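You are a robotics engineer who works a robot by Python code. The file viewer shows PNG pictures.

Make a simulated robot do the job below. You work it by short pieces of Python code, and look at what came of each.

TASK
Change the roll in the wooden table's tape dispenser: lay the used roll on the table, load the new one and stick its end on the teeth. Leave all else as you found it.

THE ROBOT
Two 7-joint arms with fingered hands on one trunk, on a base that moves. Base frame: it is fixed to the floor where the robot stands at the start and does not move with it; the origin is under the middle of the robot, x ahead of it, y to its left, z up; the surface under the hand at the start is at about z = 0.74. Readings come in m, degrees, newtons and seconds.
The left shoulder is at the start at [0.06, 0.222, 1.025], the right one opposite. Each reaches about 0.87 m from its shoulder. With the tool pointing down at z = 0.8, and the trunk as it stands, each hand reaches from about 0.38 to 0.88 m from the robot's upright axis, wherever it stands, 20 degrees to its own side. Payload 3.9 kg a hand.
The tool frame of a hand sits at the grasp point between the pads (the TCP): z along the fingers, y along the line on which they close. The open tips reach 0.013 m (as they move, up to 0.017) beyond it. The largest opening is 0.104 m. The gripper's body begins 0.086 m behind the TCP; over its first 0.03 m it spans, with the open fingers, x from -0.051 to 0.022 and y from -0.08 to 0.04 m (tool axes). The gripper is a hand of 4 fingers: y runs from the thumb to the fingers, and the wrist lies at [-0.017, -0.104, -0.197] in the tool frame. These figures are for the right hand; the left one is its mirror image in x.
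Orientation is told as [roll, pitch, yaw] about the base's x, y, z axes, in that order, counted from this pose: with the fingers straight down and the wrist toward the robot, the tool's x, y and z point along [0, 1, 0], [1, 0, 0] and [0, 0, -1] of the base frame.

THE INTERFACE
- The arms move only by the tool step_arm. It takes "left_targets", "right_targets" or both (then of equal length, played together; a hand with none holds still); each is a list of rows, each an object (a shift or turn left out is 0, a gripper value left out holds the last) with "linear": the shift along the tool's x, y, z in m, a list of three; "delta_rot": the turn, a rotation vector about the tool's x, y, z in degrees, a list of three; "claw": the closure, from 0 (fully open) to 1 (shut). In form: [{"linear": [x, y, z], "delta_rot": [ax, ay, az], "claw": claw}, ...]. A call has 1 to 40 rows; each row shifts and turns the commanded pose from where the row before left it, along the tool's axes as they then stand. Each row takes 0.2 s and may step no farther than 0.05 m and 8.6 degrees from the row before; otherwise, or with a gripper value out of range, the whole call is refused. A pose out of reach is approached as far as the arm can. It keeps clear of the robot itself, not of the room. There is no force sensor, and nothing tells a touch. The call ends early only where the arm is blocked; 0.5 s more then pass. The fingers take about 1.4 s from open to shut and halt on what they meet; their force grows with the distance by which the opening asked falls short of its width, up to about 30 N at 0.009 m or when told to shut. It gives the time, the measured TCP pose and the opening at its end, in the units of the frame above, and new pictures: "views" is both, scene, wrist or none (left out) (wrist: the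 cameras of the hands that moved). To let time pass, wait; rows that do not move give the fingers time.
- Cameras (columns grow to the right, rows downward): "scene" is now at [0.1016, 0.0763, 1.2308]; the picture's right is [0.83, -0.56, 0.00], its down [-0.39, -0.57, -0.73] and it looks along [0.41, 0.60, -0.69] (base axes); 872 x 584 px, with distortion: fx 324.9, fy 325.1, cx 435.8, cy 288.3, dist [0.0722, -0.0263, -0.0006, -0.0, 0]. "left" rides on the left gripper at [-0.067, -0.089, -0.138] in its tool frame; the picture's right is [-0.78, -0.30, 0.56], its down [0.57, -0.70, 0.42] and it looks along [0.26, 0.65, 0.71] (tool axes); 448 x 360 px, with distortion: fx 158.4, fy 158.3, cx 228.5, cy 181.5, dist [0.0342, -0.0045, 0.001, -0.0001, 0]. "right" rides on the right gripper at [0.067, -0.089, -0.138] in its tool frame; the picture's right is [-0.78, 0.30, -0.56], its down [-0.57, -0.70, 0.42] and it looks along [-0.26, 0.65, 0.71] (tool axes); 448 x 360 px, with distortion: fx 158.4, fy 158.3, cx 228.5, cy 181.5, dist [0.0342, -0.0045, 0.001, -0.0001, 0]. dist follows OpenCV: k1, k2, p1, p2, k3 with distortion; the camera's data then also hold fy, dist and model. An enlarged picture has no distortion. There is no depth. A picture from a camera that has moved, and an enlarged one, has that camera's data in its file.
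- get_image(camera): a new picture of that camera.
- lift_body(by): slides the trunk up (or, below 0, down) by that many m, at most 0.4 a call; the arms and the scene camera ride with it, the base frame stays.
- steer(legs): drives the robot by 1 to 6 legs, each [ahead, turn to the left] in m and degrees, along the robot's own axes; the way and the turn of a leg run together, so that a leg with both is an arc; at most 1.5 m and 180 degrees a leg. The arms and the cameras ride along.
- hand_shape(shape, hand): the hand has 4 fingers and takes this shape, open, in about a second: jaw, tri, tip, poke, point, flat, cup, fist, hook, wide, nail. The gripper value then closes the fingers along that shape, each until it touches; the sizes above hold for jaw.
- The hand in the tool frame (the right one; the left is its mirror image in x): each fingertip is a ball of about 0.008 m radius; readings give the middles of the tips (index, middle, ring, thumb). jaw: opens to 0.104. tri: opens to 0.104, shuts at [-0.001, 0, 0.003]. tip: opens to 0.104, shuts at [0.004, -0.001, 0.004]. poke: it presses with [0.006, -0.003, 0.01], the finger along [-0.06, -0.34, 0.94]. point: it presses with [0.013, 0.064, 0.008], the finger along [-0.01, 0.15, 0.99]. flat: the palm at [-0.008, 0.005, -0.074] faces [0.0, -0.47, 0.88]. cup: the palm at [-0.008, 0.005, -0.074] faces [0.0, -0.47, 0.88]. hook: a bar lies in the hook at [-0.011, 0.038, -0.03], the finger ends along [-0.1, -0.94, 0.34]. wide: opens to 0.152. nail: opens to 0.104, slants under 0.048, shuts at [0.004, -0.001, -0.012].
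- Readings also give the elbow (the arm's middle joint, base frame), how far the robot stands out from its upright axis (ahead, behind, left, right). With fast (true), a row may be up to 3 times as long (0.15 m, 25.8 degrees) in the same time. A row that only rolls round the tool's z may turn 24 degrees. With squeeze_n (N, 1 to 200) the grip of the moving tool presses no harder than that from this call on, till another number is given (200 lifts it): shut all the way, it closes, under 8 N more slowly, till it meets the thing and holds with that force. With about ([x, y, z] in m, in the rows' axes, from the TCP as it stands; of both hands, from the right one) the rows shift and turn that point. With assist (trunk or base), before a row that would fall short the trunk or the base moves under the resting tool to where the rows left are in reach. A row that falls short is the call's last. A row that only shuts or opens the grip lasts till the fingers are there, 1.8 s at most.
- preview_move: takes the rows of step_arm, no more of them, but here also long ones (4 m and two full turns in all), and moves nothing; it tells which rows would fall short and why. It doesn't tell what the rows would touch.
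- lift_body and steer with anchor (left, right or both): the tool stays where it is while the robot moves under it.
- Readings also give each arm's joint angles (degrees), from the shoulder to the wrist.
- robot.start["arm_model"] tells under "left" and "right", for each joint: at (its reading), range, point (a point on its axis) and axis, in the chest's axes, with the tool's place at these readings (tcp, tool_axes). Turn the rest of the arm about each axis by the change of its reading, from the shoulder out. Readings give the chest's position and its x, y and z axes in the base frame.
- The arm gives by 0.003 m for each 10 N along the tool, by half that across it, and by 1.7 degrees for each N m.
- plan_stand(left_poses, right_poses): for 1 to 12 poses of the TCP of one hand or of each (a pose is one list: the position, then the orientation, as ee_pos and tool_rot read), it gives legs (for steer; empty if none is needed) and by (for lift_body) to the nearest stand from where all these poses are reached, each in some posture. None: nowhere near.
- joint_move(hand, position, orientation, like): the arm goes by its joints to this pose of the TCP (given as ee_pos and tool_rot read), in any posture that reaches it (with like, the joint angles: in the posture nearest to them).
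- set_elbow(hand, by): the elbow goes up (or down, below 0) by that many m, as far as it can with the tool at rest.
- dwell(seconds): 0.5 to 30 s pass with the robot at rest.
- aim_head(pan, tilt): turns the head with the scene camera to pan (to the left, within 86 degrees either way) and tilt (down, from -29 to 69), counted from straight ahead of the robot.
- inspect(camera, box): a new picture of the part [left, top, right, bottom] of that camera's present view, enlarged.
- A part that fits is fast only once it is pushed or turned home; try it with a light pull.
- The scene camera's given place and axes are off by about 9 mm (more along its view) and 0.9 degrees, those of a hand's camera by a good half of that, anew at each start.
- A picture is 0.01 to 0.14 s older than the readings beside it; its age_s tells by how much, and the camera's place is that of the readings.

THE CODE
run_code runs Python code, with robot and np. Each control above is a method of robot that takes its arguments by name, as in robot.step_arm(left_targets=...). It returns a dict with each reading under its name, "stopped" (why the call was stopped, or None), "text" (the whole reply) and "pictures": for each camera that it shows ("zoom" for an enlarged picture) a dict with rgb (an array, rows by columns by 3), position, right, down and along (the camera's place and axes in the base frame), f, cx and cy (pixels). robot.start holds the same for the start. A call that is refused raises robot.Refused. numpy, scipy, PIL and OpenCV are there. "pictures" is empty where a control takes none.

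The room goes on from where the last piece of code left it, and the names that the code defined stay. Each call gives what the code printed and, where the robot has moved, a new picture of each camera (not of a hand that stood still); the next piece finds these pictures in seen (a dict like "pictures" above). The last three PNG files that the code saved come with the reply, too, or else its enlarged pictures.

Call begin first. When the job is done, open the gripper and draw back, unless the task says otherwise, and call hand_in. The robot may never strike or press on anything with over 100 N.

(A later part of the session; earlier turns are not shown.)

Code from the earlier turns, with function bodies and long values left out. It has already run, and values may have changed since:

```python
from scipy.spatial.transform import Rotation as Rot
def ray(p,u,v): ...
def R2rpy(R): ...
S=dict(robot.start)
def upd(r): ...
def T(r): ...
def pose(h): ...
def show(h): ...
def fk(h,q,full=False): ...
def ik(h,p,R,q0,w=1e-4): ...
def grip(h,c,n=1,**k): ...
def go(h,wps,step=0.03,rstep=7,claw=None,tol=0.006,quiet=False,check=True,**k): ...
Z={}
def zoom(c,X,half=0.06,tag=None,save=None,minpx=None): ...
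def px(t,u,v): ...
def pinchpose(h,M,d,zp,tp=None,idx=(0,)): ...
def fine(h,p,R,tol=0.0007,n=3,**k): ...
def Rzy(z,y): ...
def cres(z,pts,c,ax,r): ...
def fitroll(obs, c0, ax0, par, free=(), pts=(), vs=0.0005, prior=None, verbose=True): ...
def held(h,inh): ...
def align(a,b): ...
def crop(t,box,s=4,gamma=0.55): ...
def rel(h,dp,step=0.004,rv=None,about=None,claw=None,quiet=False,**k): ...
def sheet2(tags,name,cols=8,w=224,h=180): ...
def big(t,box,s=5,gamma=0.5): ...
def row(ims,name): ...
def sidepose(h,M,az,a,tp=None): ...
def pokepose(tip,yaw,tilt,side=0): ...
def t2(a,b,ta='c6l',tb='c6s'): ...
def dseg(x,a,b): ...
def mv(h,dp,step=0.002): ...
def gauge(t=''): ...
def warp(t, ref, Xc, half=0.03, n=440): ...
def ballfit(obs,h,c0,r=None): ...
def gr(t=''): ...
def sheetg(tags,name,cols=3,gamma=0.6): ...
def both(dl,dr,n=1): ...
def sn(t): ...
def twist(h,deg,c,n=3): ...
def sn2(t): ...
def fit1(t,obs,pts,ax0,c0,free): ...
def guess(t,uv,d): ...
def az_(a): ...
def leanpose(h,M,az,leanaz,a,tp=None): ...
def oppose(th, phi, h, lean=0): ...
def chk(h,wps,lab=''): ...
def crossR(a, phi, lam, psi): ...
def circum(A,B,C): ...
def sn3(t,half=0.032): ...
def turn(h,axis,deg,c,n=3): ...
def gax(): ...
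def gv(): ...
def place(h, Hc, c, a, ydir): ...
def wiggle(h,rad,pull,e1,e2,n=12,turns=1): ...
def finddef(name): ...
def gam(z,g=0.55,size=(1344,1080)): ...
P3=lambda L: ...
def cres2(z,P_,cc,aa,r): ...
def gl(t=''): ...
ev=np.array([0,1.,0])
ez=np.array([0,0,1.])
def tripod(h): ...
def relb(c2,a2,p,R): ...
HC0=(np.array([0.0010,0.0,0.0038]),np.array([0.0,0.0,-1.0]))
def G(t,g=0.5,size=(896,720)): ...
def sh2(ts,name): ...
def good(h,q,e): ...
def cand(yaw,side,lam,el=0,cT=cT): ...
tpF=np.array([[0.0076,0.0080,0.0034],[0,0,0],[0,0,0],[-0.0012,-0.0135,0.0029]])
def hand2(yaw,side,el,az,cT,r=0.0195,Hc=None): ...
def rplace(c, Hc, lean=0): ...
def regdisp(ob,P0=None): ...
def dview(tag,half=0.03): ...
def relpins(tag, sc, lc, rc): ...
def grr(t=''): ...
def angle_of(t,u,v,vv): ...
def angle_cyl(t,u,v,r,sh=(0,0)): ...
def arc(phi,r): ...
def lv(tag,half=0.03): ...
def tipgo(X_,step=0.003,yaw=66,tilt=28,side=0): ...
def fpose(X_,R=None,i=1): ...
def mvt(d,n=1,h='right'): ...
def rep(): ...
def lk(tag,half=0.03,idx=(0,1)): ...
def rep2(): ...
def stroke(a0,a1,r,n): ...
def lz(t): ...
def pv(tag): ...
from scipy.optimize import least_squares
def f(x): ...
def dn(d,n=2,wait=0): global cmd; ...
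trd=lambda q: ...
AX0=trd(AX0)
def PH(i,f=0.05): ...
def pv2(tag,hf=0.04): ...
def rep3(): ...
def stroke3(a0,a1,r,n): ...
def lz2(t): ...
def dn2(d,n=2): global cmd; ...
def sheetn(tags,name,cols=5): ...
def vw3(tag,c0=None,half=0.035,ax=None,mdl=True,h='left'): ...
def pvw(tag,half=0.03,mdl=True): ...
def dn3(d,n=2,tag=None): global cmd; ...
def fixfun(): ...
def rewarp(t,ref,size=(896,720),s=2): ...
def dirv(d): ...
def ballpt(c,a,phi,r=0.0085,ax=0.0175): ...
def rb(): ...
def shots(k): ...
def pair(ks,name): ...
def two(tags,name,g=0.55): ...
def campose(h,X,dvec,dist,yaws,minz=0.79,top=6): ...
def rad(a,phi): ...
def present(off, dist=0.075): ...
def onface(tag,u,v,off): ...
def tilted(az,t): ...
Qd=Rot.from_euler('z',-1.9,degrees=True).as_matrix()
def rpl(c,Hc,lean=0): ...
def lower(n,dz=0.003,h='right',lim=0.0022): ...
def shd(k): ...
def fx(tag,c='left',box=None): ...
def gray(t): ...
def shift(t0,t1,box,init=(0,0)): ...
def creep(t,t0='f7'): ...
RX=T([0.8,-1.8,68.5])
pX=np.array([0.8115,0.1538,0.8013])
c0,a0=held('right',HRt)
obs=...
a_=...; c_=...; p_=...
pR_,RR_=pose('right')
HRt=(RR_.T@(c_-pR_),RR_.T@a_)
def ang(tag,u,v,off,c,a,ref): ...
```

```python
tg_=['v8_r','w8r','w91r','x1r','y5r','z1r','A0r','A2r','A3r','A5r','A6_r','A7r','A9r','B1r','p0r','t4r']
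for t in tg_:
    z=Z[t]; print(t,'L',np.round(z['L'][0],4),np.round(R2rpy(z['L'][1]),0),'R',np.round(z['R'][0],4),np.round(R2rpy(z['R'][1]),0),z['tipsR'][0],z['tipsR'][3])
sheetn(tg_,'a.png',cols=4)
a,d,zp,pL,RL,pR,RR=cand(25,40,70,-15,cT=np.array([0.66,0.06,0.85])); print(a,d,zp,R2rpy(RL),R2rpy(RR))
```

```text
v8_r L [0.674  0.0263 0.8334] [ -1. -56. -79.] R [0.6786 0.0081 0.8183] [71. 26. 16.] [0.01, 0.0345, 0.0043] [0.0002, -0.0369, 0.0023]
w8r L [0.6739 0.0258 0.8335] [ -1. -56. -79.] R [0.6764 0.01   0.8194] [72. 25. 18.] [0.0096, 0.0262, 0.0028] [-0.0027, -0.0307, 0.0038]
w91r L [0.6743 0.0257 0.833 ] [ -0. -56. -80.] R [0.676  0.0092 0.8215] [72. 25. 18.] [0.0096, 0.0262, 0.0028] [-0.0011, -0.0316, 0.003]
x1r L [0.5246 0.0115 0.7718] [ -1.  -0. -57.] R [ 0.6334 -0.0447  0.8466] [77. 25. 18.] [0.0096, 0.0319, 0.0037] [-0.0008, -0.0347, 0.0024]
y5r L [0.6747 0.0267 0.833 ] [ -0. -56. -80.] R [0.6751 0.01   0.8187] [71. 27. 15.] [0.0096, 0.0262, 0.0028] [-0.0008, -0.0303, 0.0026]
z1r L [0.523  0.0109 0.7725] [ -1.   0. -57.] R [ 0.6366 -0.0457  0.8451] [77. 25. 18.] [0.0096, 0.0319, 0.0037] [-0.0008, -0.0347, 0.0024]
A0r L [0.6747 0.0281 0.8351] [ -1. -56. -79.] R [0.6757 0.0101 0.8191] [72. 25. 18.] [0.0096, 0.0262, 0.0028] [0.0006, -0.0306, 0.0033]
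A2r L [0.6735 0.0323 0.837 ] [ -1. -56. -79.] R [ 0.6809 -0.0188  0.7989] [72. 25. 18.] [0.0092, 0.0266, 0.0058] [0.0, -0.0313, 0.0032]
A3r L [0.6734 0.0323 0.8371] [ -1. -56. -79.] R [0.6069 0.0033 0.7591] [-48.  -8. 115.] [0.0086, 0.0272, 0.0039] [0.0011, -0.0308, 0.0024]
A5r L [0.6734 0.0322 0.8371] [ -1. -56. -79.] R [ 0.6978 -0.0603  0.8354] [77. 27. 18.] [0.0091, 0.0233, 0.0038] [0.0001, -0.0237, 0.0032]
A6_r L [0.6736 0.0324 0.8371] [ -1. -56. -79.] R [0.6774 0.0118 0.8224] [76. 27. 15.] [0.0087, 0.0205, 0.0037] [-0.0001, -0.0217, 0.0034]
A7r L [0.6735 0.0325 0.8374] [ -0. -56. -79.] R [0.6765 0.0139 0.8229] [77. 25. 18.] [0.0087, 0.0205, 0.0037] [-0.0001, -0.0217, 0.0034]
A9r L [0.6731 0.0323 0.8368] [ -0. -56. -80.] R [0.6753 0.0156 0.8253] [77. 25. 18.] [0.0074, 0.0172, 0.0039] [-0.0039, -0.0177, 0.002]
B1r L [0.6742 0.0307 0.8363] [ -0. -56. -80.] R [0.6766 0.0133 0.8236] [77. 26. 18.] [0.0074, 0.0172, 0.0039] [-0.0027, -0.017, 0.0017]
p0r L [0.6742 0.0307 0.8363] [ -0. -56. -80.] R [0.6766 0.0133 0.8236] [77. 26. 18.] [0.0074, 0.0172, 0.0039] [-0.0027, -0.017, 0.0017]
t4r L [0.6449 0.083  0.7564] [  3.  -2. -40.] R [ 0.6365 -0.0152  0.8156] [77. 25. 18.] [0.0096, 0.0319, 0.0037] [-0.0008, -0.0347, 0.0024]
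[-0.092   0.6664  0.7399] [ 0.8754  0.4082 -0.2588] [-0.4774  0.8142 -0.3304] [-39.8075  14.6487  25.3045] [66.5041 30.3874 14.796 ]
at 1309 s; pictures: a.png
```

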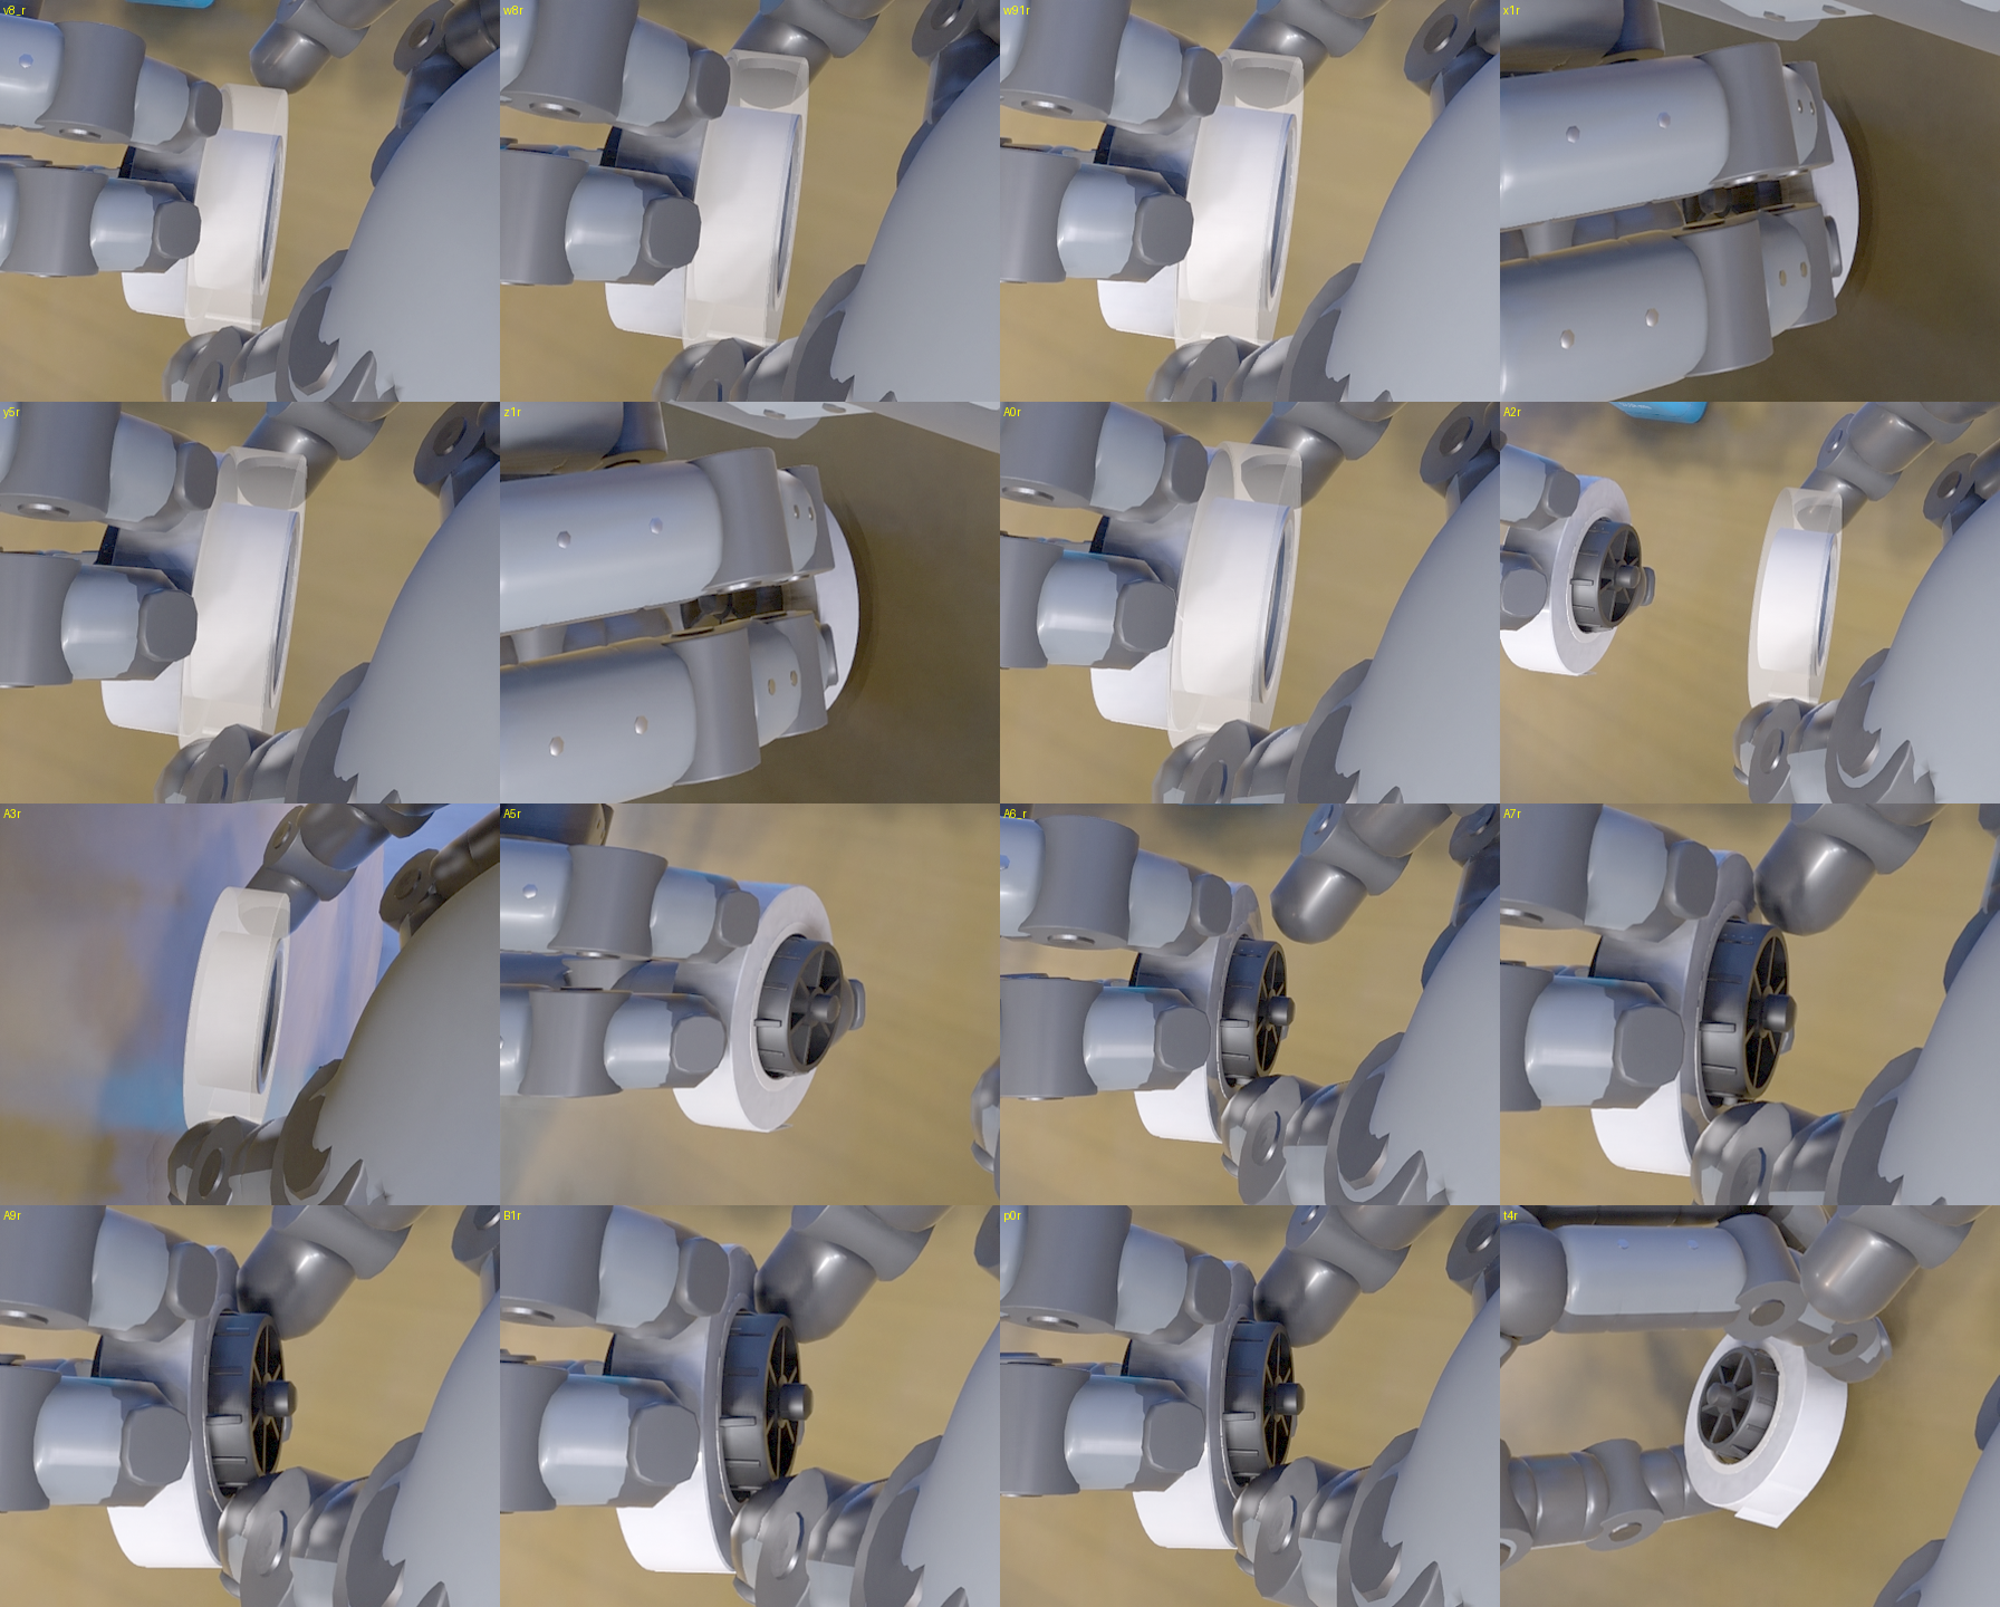

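```python
import inspect as _i
print(HRt, HC0, tpF)
show('left'); show('right')
```

```text
(array([ 0.0028, -0.0024,  0.0265]), array([0.3121, 0.9498, 0.0229])) (array([0.001 , 0.    , 0.0038]), array([ 0.,  0., -1.])) [[ 0.0076  0.008   0.0034]
 [ 0.      0.      0.    ]
 [ 0.      0.      0.    ]
 [-0.0012 -0.0135  0.0029]]
left pos [0.7846 0.2847 0.7959] rpy [ -0.5 -24.8 -68.9] gap 0.0604 q [36.6, 48.4, -29.1, 73.6, 113.2, -59.8, -68.7] elbow [0.3931 0.49   0.9865] t 1308.8
right pos [0.8112 0.153  0.8516] rpy [ 0.7 -1.8 68.5] gap 0.0045 q [73.8, 26.0, -66.3, 66.0, 90.4, -51.4, -20.5] elbow [ 0.5122 -0.1736  1.0757] t 1308.8
at 1309 s; pictures: none, as the robot has not moved
```

```python
from PIL import Image
r=robot.get_image(camera='scene'); Image.fromarray(r['pictures']['scene']['rgb']).resize((1744,1168)).save('scene_now.png')
```

```text
at 1309 s; pictures: scene_now.png
```

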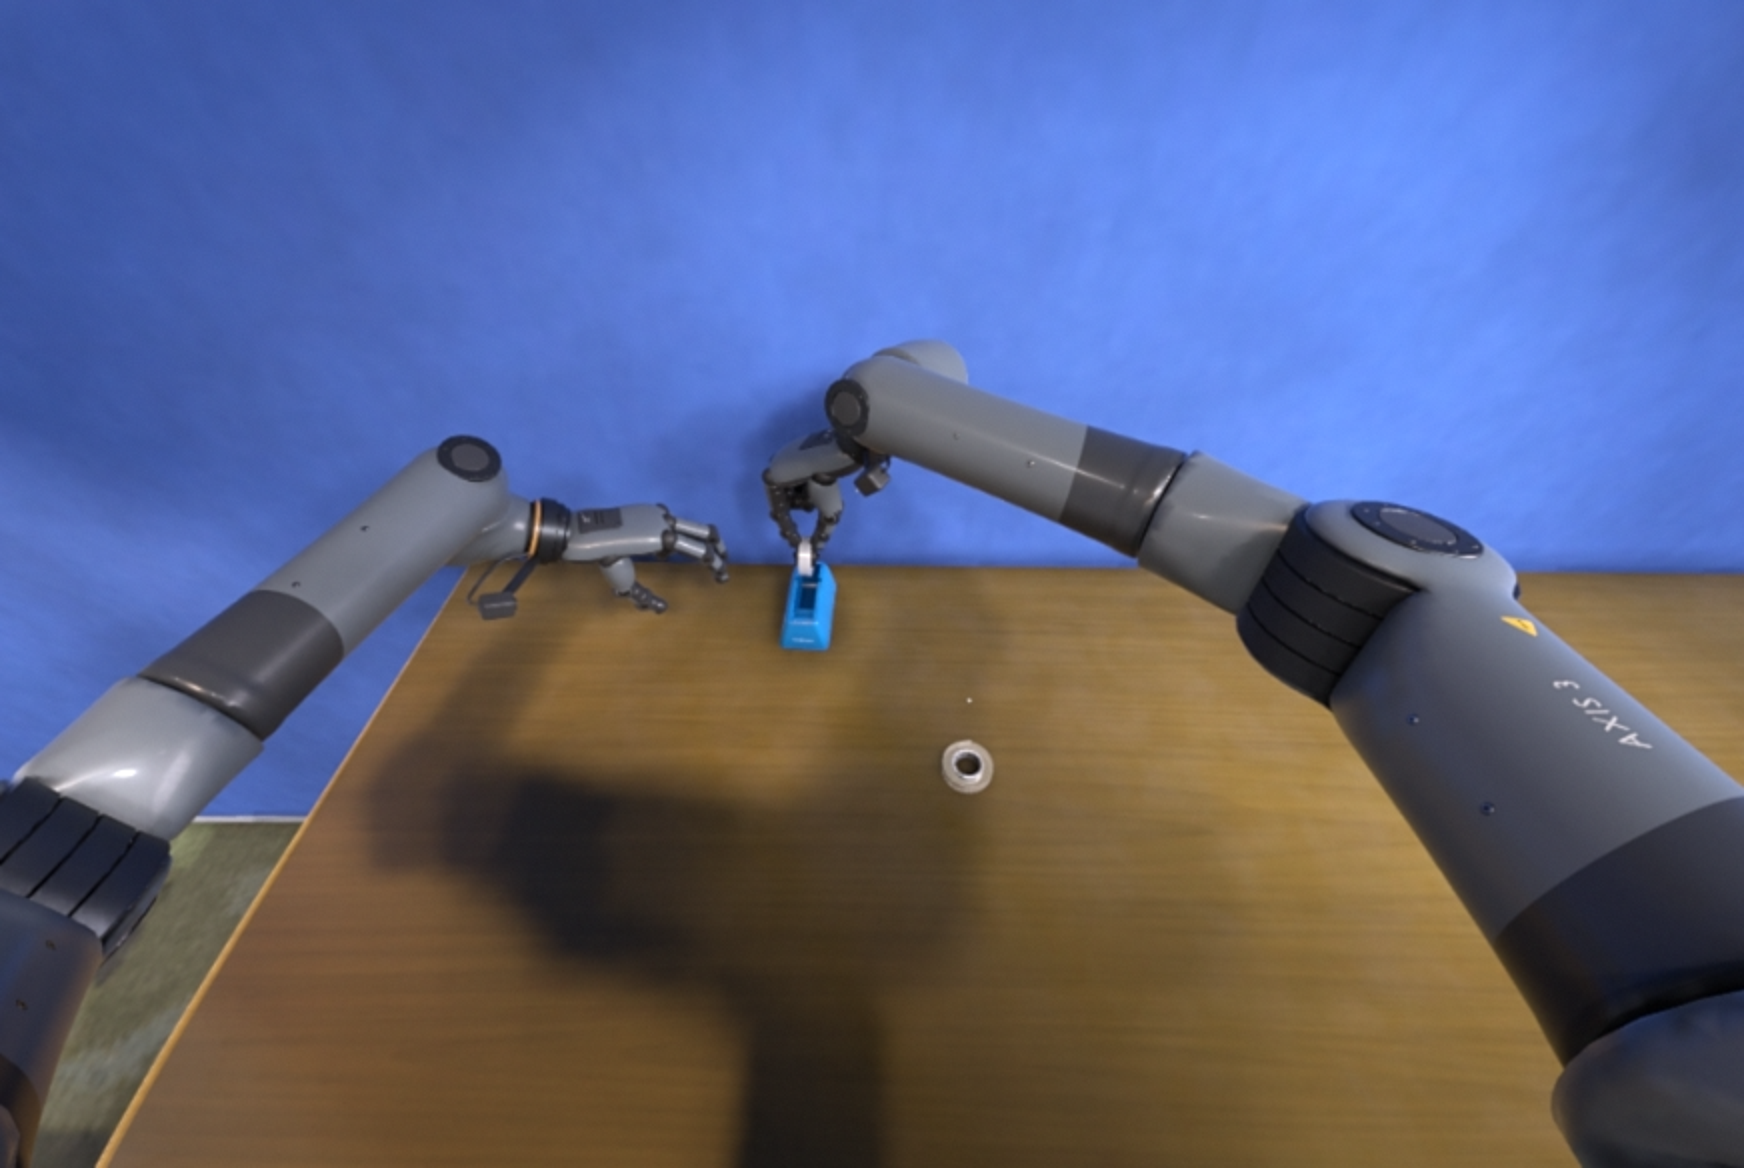

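```python
import types
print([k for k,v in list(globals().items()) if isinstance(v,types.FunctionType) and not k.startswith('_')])
cT=np.array([0.66,0.06,0.85])
for az in (115,130):
    a,e,pL,RL,pR,RR=hand2(15,55,-20,az,cT,0.0233,HC0)
    print(az,'a',a,'e',e,'L',pL,np.round(R2rpy(RL)),'R',pR,np.round(R2rpy(RR)))
    print(' roll c',pR+RR@HRt[0],'ax',RR@HRt[1],ang(RR@HRt[1],a))
    chk('right',[(pR,RR)]); chk('left',[(pL+a*0.06,RL),(pL,RL)])
print(np.array(S['right_fingertips']),np.array(S['left_fingertips']))
```

```text
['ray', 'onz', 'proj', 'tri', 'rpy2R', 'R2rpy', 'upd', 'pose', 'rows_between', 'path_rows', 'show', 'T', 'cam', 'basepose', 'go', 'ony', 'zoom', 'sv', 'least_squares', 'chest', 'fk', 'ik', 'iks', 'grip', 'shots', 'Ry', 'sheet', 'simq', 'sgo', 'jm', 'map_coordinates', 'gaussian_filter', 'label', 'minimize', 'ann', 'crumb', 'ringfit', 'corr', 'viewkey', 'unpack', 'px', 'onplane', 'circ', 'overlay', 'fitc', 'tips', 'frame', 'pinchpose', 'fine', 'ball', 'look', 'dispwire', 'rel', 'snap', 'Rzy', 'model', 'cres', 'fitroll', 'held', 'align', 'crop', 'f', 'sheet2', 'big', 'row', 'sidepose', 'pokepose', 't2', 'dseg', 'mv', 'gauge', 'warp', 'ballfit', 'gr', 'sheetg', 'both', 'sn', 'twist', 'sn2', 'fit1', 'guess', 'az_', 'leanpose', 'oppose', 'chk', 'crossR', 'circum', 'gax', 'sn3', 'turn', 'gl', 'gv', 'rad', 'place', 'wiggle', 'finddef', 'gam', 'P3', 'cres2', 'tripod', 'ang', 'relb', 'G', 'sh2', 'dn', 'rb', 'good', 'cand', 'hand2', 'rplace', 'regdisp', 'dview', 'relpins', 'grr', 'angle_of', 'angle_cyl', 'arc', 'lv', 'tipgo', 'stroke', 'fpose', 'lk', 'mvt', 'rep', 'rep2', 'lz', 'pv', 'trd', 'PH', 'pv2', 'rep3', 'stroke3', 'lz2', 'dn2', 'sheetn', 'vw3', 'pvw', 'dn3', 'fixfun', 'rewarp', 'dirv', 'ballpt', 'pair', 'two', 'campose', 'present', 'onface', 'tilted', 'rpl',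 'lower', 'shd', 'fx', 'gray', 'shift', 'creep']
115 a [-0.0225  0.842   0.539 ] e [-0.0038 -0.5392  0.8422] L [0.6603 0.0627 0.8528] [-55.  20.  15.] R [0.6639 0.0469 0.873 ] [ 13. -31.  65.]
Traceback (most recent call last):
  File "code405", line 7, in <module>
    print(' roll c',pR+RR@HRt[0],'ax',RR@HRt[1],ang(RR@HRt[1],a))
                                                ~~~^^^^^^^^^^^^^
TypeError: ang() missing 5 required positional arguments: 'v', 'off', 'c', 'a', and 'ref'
at 1309 s; pictures: none, as the robot has not moved
```

```python
def angv(x,y): return float(np.degrees(np.arccos(np.clip(np.dot(x,y)/np.linalg.norm(x)/np.linalg.norm(y),-1,1))))
for az in (115,130):
    a,e,pL,RL,pR,RR=hand2(15,55,-20,az,cT,0.0233,HC0)
    print(az,'a',a,'e',e,'L',pL,np.round(R2rpy(RL)),'R',pR,np.round(R2rpy(RR)))
    print(' roll c',pR+RR@HRt[0],'ax',RR@HRt[1],angv(RR@HRt[1],a))
    chk('right',[(pR,RR)]); chk('left',[(pL+a*0.06,RL),(pL,RL)])
print(np.array(S['right_fingertips']),np.array(S['left_fingertips']))
```

```text
115 a [-0.0225  0.842   0.539 ] e [-0.0038 -0.5392  0.8422] L [0.6603 0.0627 0.8528] [-55.  20.  15.] R [0.6639 0.0469 0.873 ] [ 13. -31.  65.]
 roll c [0.6604 0.0606 0.8503] ax [0.0484 0.8419 0.5375] 4.0654487879072505
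 right [ 34.  60. -41. 113. 114. -36. -38.] err 0.0 elb [ 0.37 -0.37  1.01] maxflex 113.0 min|q6| 36.0
 left [ 14.  31. -39. 123.  24. -60. 100.] err 0.0 elb [0.3  0.43 0.88] maxflex 129.0 min|q6| 32.0
130 a [-0.0225  0.842   0.539 ] e [-0.2624 -0.5252  0.8095] L [0.6603 0.0627 0.8528] [-55.  20.  15.] R [0.6569 0.0467 0.873 ] [ -0. -37.  65.]
 roll c [0.6604 0.0605 0.8504] ax [0.0463 0.8319 0.553 ] 4.06544878790734
 right [ 31.  68. -50. 125.  91. -12. -26.] err 0.0 elb [ 0.34 -0.39  1.03] maxflex 125.0 min|q6| 12.0
 left [ 14.  31. -39. 123.  24. -60. 100.] err 0.0 elb [0.3  0.43 0.88] maxflex 129.0 min|q6| 32.0
[[ 0.0068  0.007   0.0049]
 [-0.0107 -0.0031 -0.0558]
 [-0.0294 -0.0057 -0.0621]
 [-0.0005 -0.0158  0.0036]] [[-0.0097  0.0386  0.0037]
 [ 0.0105  0.0392  0.0041]
 [ 0.0295 -0.0062 -0.0544]
 [-0.0002 -0.04    0.0028]]
at 1309 s; pictures: none, as the robot has not moved
```

```python
def pullposes(yaw,side,el,phi,sg,lam,cT,off=0.0145):
    d=az_(yaw); s=np.cross(ez,d); d=np.cos(np.radians(el))*d+np.sin(np.radians(el))*ez; up=np.cross(d,s)
    a=np.cos(np.radians(side))*up+np.sin(np.radians(side))*s
    pL,RL=place('left',HC0,cT,a,d)
    dd=np.cos(np.radians(phi))*RL[:,0]+np.sin(np.radians(phi))*RL[:,1]
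    e=sg*np.cross(a,dd); zp=np.cos(np.radians(lam))*a+np.sin(np.radians(lam))*e
    pR,RR=pinchpose('right',cT-a*off,dd,zp,tp=tpF)
    return a,dd,zp,pL,RL,pR,RR
# what the earlier working pose was in these terms
RLo=T([0,-56,-80]); RRo=T([77,25,18]); print('y_R in L',RLo.T@RRo[:,1],'z_R in L',RLo.T@RRo[:,2])
qL0=np.array([14,31,-39,123,24,-60,100.]); qR0=np.array([34,60,-41,113,114,-36,-38.])
res=[]
import time; t0=time.time()
for yaw,side,el in [(15,55,-20),(15,75,-20),(15,40,-15),(-10,60,-30),(-30,60,-40),(0,80,0),(20,60,10)]:
    for phi in (42,132,222,312):
        for sg in (1,-1):
            a_,dd,zp,pL_,RL_,pR_,RR_=pullposes(yaw,side,el,phi,sg,65,cT)
            wr=pR_+RR_@np.array([-0.017,-0.104,-0.197]); cm=pR_+RR_@np.array([0.067,-0.089,-0.138])
            if wr[2]<0.81 or cm[2]<0.79 or wr[0]>0.8: continue
            q,er=ik('right',pR_,RR_,qR0,w=3e-3)
            if er<0.01:
                ql,el_=ik('left',pL_,RL_,qL0,w=3e-3)
                print((yaw,side,el,phi,sg),'R',np.round(R2rpy(RR_)),np.round(q),'elb',fk('right',q,True)[2][3].round(2),'wr',wr.round(2),'cam',cm.round(2),'L',np.round(ql),round(el_,3))
print(time.time()-t0)
```

```text
y_R in L [ 0.8975 -0.4209  0.1318] z_R in L [-0.2297 -0.7012 -0.675 ]
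(15, 55, -20, 312, -1) R [-60.  -5. 161.] [  36.   42.  -32.   91.  122.  -83. -143.] elb [ 0.4  -0.3   0.97] wr [ 0.71 -0.14  0.95] cam [ 0.69 -0.13  0.85] L [ 14.  31. -39. 123.  24. -60. 100.] 0.0
(15, 75, -20, 42, -1) R [-134.   55.   82.] [  -3.   40.  -45.  115.  -11.   -4. -119.] elb [ 0.22 -0.31  0.89] wr [ 0.49 -0.09  0.86] cam [ 0.58 -0.11  0.83] L [  1.  25. -36. 121.  19. -39. 100.] 0.0
(15, 75, -20, 312, -1) R [-43.   5. 168.] [  50.   47.  -45.   94.  117.  -84. -136.] elb [ 0.44 -0.3   1.02] wr [ 0.72 -0.09  1.01] cam [ 0.71 -0.11  0.91] L [  1.  25. -36. 121.  19. -39. 100.] 0.0
(15, 40, -15, 42, 1) R [102.  62.  67.] [ 59.  32. -57.  53. 129. -94.  46.] elb [ 0.48 -0.22  1.02] wr [ 0.8  -0.12  0.9 ] cam [ 0.79 -0.02  0.93] L [ 24.  32. -44. 122.  23. -73.  96.] 0.0
(15, 40, -15, 132, 1) R [ 75.   8. -24.] [ 33.  66. -62. 125. 163.  35.  -8.] elb [ 0.35 -0.38  1.02] wr [ 0.49 -0.09  0.89] cam [ 0.55 -0.03  0.95] L [ 24.  32. -44. 122.  23. -73.  96.] 0.0
(15, 40, -15, 312, -1) R [-74.  -9. 158.] [  27.   37.  -23.   89.  126.  -83. -154.] elb [ 0.37 -0.29  0.93] wr [ 0.69 -0.16  0.9 ] cam [ 0.68 -0.12  0.8 ] L [ 24.  32. -44. 122.  23. -73.  96.] 0.0
(-10, 60, -30, 42, 1) R [121.  85.  68.] [ 61.  47. -67.  75. 134. -80.  79.] elb [ 0.47 -0.29  1.05] wr [ 0.76 -0.13  0.93] cam [ 0.79 -0.03  0.93] L [ 23.  30. -28. 110.  65. -68.  69.] 0.0
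(-10, 60, -30, 42, -1) R [-113.   45.   67.] [ 32.  46. -84. 113. -49. -62. -33.] elb [ 0.37 -0.31  0.94] wr [0.43 0.02 0.87] cam [ 0.5  -0.04  0.82] L [ 23.  30. -28. 110.  65. -68.  69.] 0.0
(-10, 60, -30, 312, -1) R [-50. -11. 137.] [  30.   53.  -35.  109.  117.  -58. -118.] elb [ 0.37 -0.35  0.98] wr [ 0.65 -0.14  0.97] cam [ 0.62 -0.12  0.87] L [ 23.  30. -28. 110.  65. -68.  69.] 0.0
(-30, 60, -40, 42, 1) R [-166.   80.  121.] [ 54.  57. -67.  89. 142. -62.  91.] elb [ 0.43 -0.33  1.05] wr [ 0.7  -0.16  0.91] cam [ 0.76 -0.08  0.9 ] L [ 38.  24. -27.  89.  82. -87.  53.] 0.0
(-30, 60, -40, 42, -1) R [-99.  46.  57.] [ 44.  33. -90. 113. -27. -90. -30.] elb [ 0.42 -0.25  0.95] wr [0.44 0.09 0.91] cam [0.48 0.02 0.85] L [ 38.  24. -27.  89.  82. -87.  53.] 0.0
(-30, 60, -40, 132, 1) R [ 45.  17. -66.] [  5.  11. -27. 128. 163.  94. -67.] elb [ 0.27 -0.18  0.84] wr [0.48 0.04 1.  ] cam [0.58 0.07 1.01] L [ 38.  24. -27.  89.  82. -87.  53.] 0.0
(-30, 60, -40, 312, -1) R [-45. -19. 116.] [ 24.  58. -37. 121. 106. -36. -93.] elb [ 0.34 -0.37  0.99] wr [ 0.6  -0.14  0.96] cam [ 0.56 -0.1   0.87] L [ 38.  24. -27.  89.  82. -87.  53.] 0.0
(0, 80, 0, 42, 1) R [ 14.  56. -22.] [ 69.  50. -70.  94. 103. -77.  86.] elb [ 0.47 -0.29  1.1 ] wr [ 0.73 -0.05  1.04] cam [0.74 0.04 1.  ] L [ 11.  42. -45. 114.  42.  -7.  79.] 0.0
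(0, 80, 0, 132, 1) R [ 50. -26. -29.] [ 14.  49. -45. 131. 154.  57. -63.] elb [ 0.3  -0.34  0.93] wr [ 0.46 -0.03  0.9 ] cam [0.51 0.05 0.93] L [ 11.  42. -45. 114.  42.  -7.  79.] 0.0
(0, 80, 0, 312, -1) R [-48.  25. 153.] [  45.   61.  -52.  121.   94.  -55. -122.] elb [ 0.4  -0.36  1.04] wr [ 0.62 -0.09  1.02] cam [ 0.64 -0.11  0.93] L [ 11.  42. -45. 114.  42.  -7.  79.] 0.0
(20, 60, 10, 42, 1) R [49. 49. 28.] [ 64.  46. -65.  82. 113. -74.  48.] elb [ 0.47 -0.28  1.07] wr [ 0.76 -0.09  1.  ] cam [0.74 0.02 1.  ] L [ -4.  19. -41. 118. -20. -34.  96.] 0.0
(20, 60, 10, 132, 1) R [ 74. -24. -18.] [  0.  43. -32. 119. 128.  10. -30.] elb [ 0.24 -0.33  0.9 ] wr [ 0.5  -0.11  0.83] cam [ 0.52 -0.03  0.9 ] L [ -4.  19. -41. 118. -20. -34.  96.] 0.0
(20, 60, 10, 312, -1) R [-73.  23. 165.] [  31.   47.  -33.  102.  115.  -73. -169.] elb [ 0.38 -0.33  0.97] wr [ 0.68 -0.15  0.96] cam [ 0.71 -0.12  0.86] L [ -4.  19. -41. 118. -20. -34.  96.] 0.0
10.839841604232788
at 1309 s; pictures: none, as the robot has not moved
```

```python
cT=np.array([0.66,0.06,0.85])
a,e,pL,RL,pR,RR=hand2(15,55,-20,115,cT,0.0233,HC0)
ax=RR@HRt[1]; rv=np.cross(ax,a); RR=Rot.from_rotvec(rv/np.linalg.norm(rv)*np.arcsin(np.linalg.norm(rv))).as_matrix()@RR; pR=cT-RR@HRt[0]
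print(pR,np.round(R2rpy(RR),1))
p,R=pose('right')
wp=[(p+[-0.02,0,0.02],R),(pR,RR)]
chk('right',wp)
go('right',wp,step=0.015,rstep=4)
fine('right',pR,RR)
c,axx=held('right',HRt); print(c,axx)
Rm=T([-20,-10,-35]); wpl=[(np.array([0.73,0.27,0.87]),T([0,-25,-65])),(np.array([0.68,0.19,0.90]),Rm),(pL+a*0.07,RL)]
chk('left',wpl)
```

```text
[0.6634 0.0464 0.8729] [ 11.  -32.3  69.9]
 right [ 36.  60. -42. 111. 119. -38. -46.] err 0.0 elb [ 0.37 -0.36  1.02] maxflex 111.0 min|q6| 38.0
right pos [0.6642 0.0464 0.8747] rpy [ 10.9 -32.1  70. ] gap 0.0063 q [35.6, 59.8, -41.4, 110.7, 118.4, -38.2, -45.2] elbow [ 0.3755 -0.3653  1.0187] t 1312.2
right pos [0.6627 0.0461 0.8749] rpy [ 11.  -32.2  70.1] gap 0.0063 q [35.2, 60.0, -41.3, 111.2, 118.4, -38.1, -45.2] elbow [ 0.3687 -0.3629  1.0174] t 1313.6
[0.6592 0.0596 0.852 ] [-0.0254  0.8429  0.5375]
 left [ 13.  42. -31. 130.  36. -61.  98.] err 0.0 elb [0.3  0.48 0.91] maxflex 130.0 min|q6| 42.0
at 1314 s; pictures: scene, right
```

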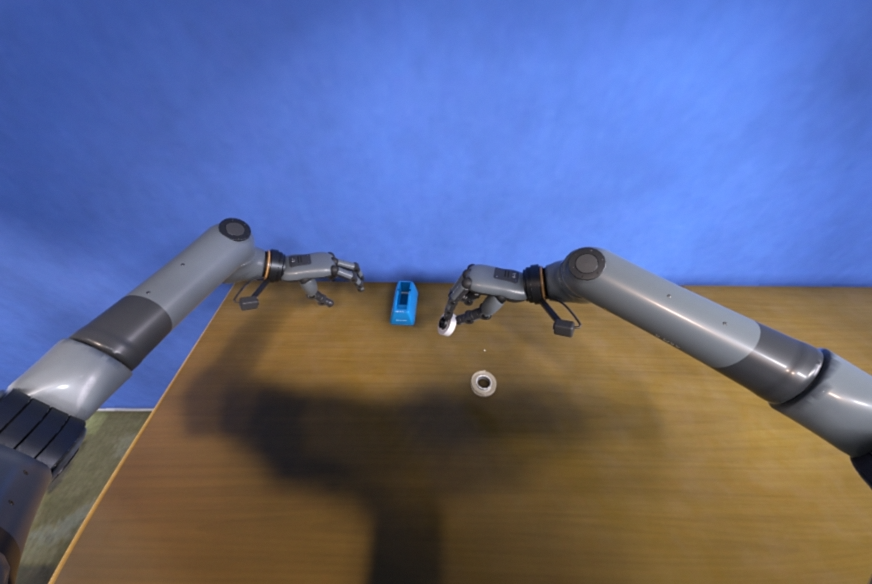

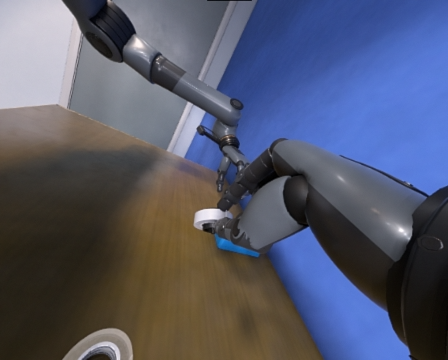

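```python
go('left',wpl,step=0.025,rstep=6)
c,axx=held('right',HRt)
vw3('ho1',c,ax=axx)
```

```text
left pos [0.6562 0.1206 0.8898] rpy [-54.9  19.9  14.4] gap 0.0604 q [18.5, 53.3, -37.9, 131.0, 37.8, -52.7, 106.9] elbow [0.3121 0.5204 0.9581] t 1318.4
at 1318 s; pictures: scene, left, a.png, b.png, c.png
```

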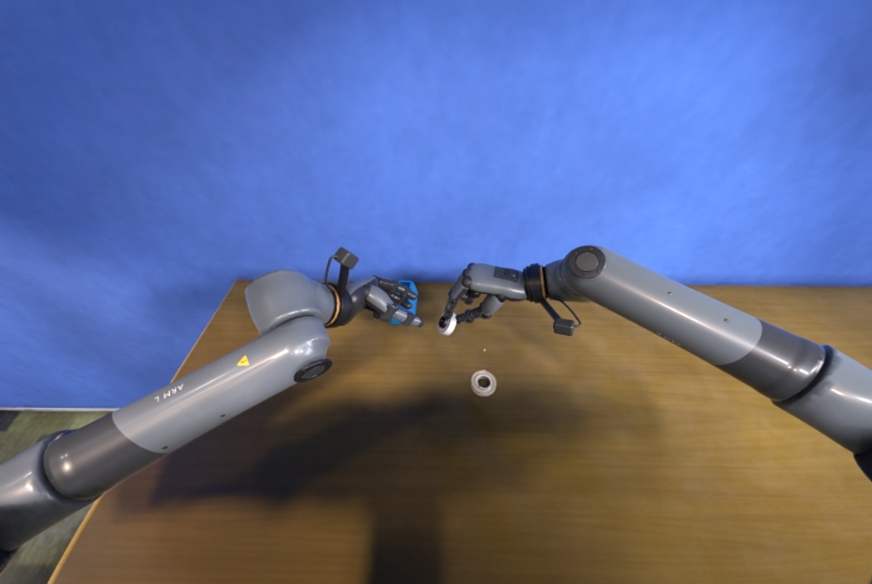

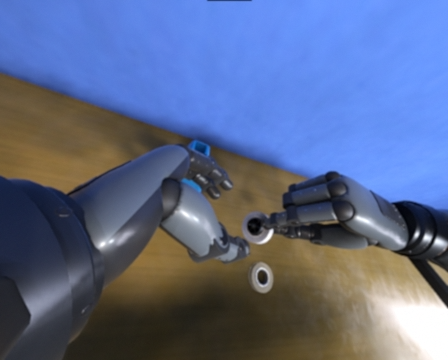

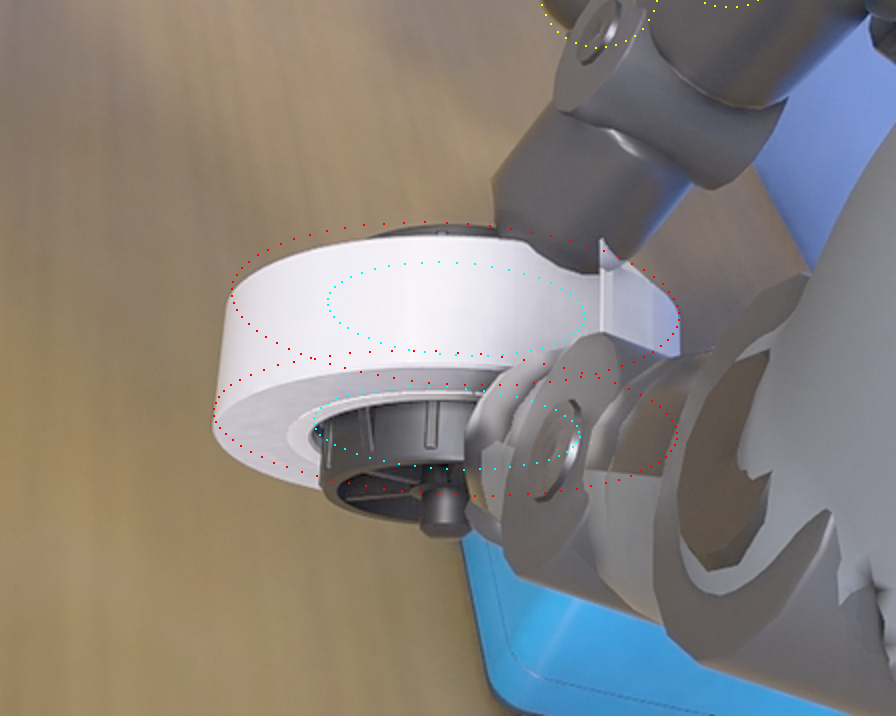

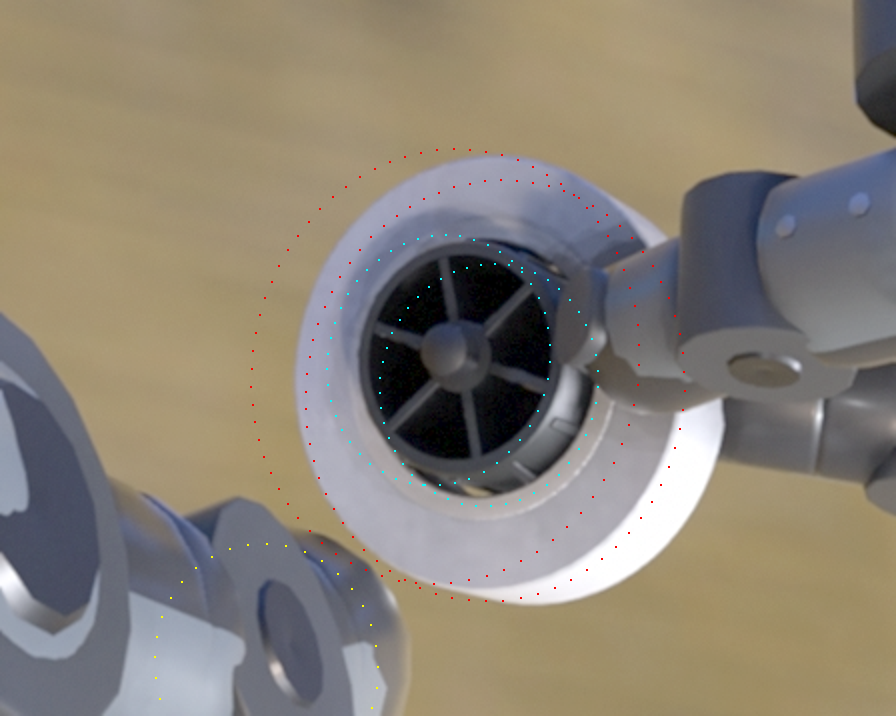

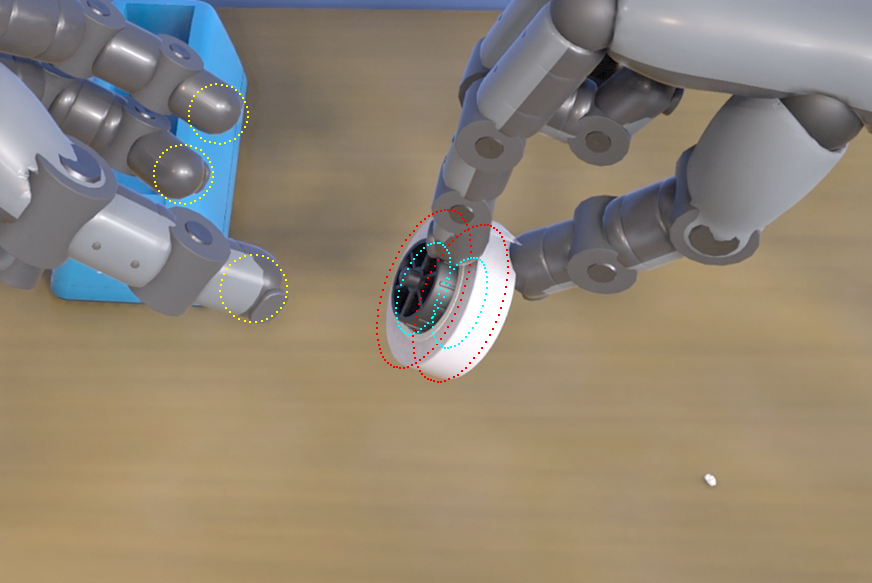

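```python
c,axx=held('right',HRt)
pL2=pL+(c-cT)
fine('left',pL2+a*0.022,RL,step=0.012)
c,axx=held('right',HRt); print(c)
vw3('ho2',c,ax=axx)
```

```text
left pos [0.6585 0.0816 0.8667] rpy [-54.9  20.   15. ] gap 0.0604 q [20.2, 45.2, -43.8, 126.6, 29.1, -54.2, 109.5] elbow [0.3258 0.4877 0.9268] t 1320.6
[0.6583 0.0611 0.8517]
at 1321 s; pictures: scene, left, a.png, b.png, c.png
```

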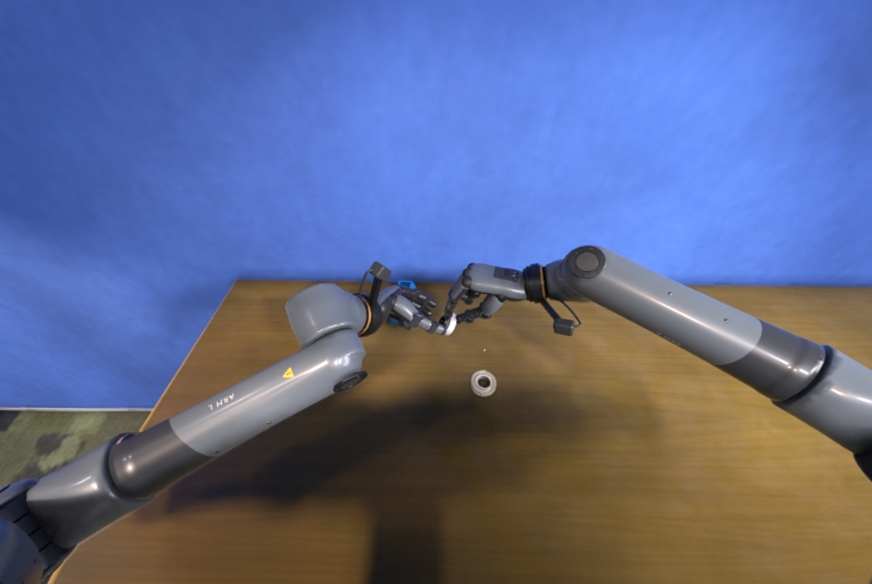

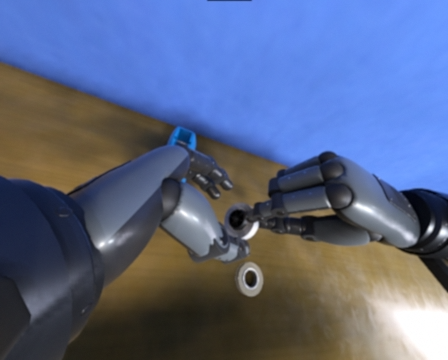

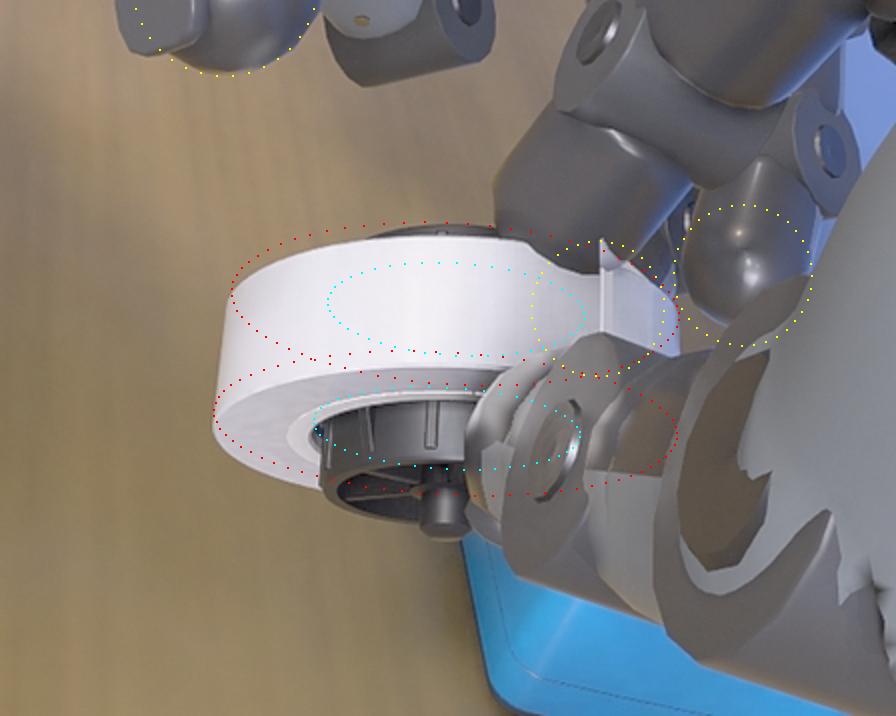

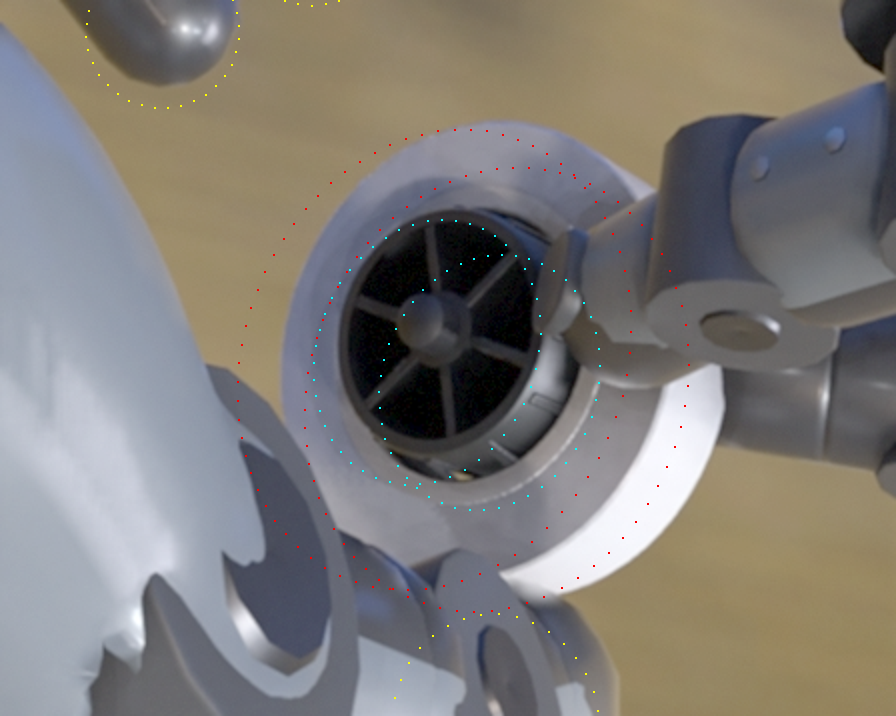

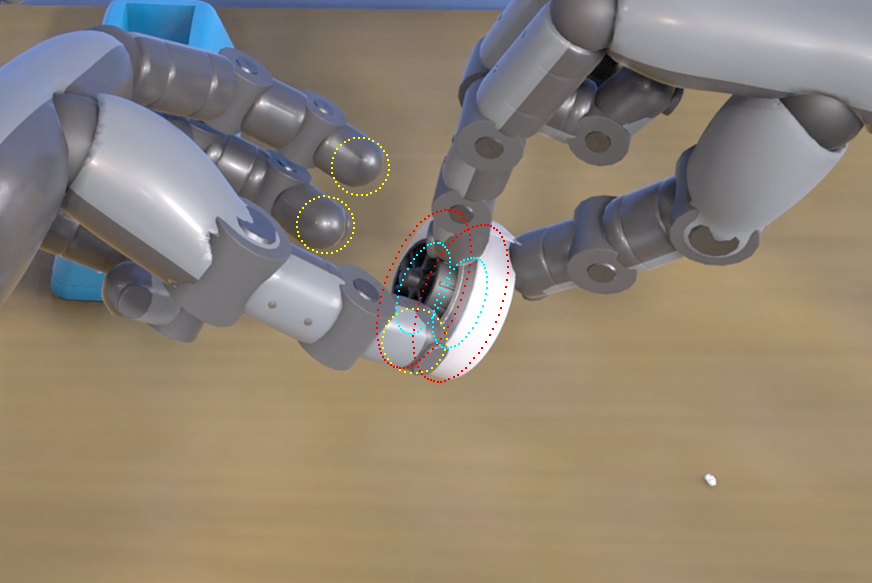

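```python
def pinfit(obs,c0,ax):
    # obs: (tag,u,v,offset along ax) -> centre that fits best
    def f(x):
        r=[]
        for t,u,v,o in obs:
            oo,d=ray(*px(t,u,v)); X=c0+x*1e-3+o*ax; r+=list((np.eye(3)-np.outer(d,d))@(X-oo)*1e3)
        return np.array(r)
    s=least_squares(f,np.zeros(3)); print('res',np.round(np.linalg.norm(s.fun.reshape(-1,3),axis=1),2)); return c0+s.x*1e-3
c2=pinfit([('ho2l',420,322,0.0146),('ho2r',443,530,-0.0146),('ho2s',411,278,0.0146)],c,a)
print(c2,(c2-c)*1e3,RL.T@(c2-c)*1e3)
c3=pinfit([('ho2l',420,322,0.0146),('ho2r',443,530,-0.0146)],c,a); print(RL.T@(c3-c)*1e3)
print(RL.T@(c2-pose('left')[0]))
```

```text
res [1.15 0.67 0.77]
[0.6577 0.0576 0.8534] [-0.6371 -3.5071  1.7174] [-2.7437 -2.0186  2.0131]
res [0.84 0.84]
[-2.948  -1.8253  1.6205]
[-0.001  -0.002   0.0273]
at 1321 s; pictures: none, as the robot has not moved
```

```python
pL3=c2-RL@np.array([0.0012,0.001,0.003])
fine('left',pL3+a*0.018,RL,step=0.005)
fine('left',pL3,RL,step=0.005)
vw3('ho3',c2,ax=a,half=0.04)
```

```text
left pos [0.6549 0.0733 0.8658] rpy [-55.2  20.   14.6] gap 0.0604 q [20.3, 43.9, -44.5, 126.4, 28.0, -54.6, 109.9] elbow [0.3249 0.4837 0.9235] t 1322.5
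left pos [0.657  0.0604 0.8559] rpy [-54.7  20.   15.4] gap 0.0604 q [20.7, 40.8, -46.5, 124.3, 24.5, -55.3, 110.9] elbow [0.3318 0.4693 0.914 ] t 1324.6
at 1325 s; pictures: scene, left, a.png, b.png, c.png
```

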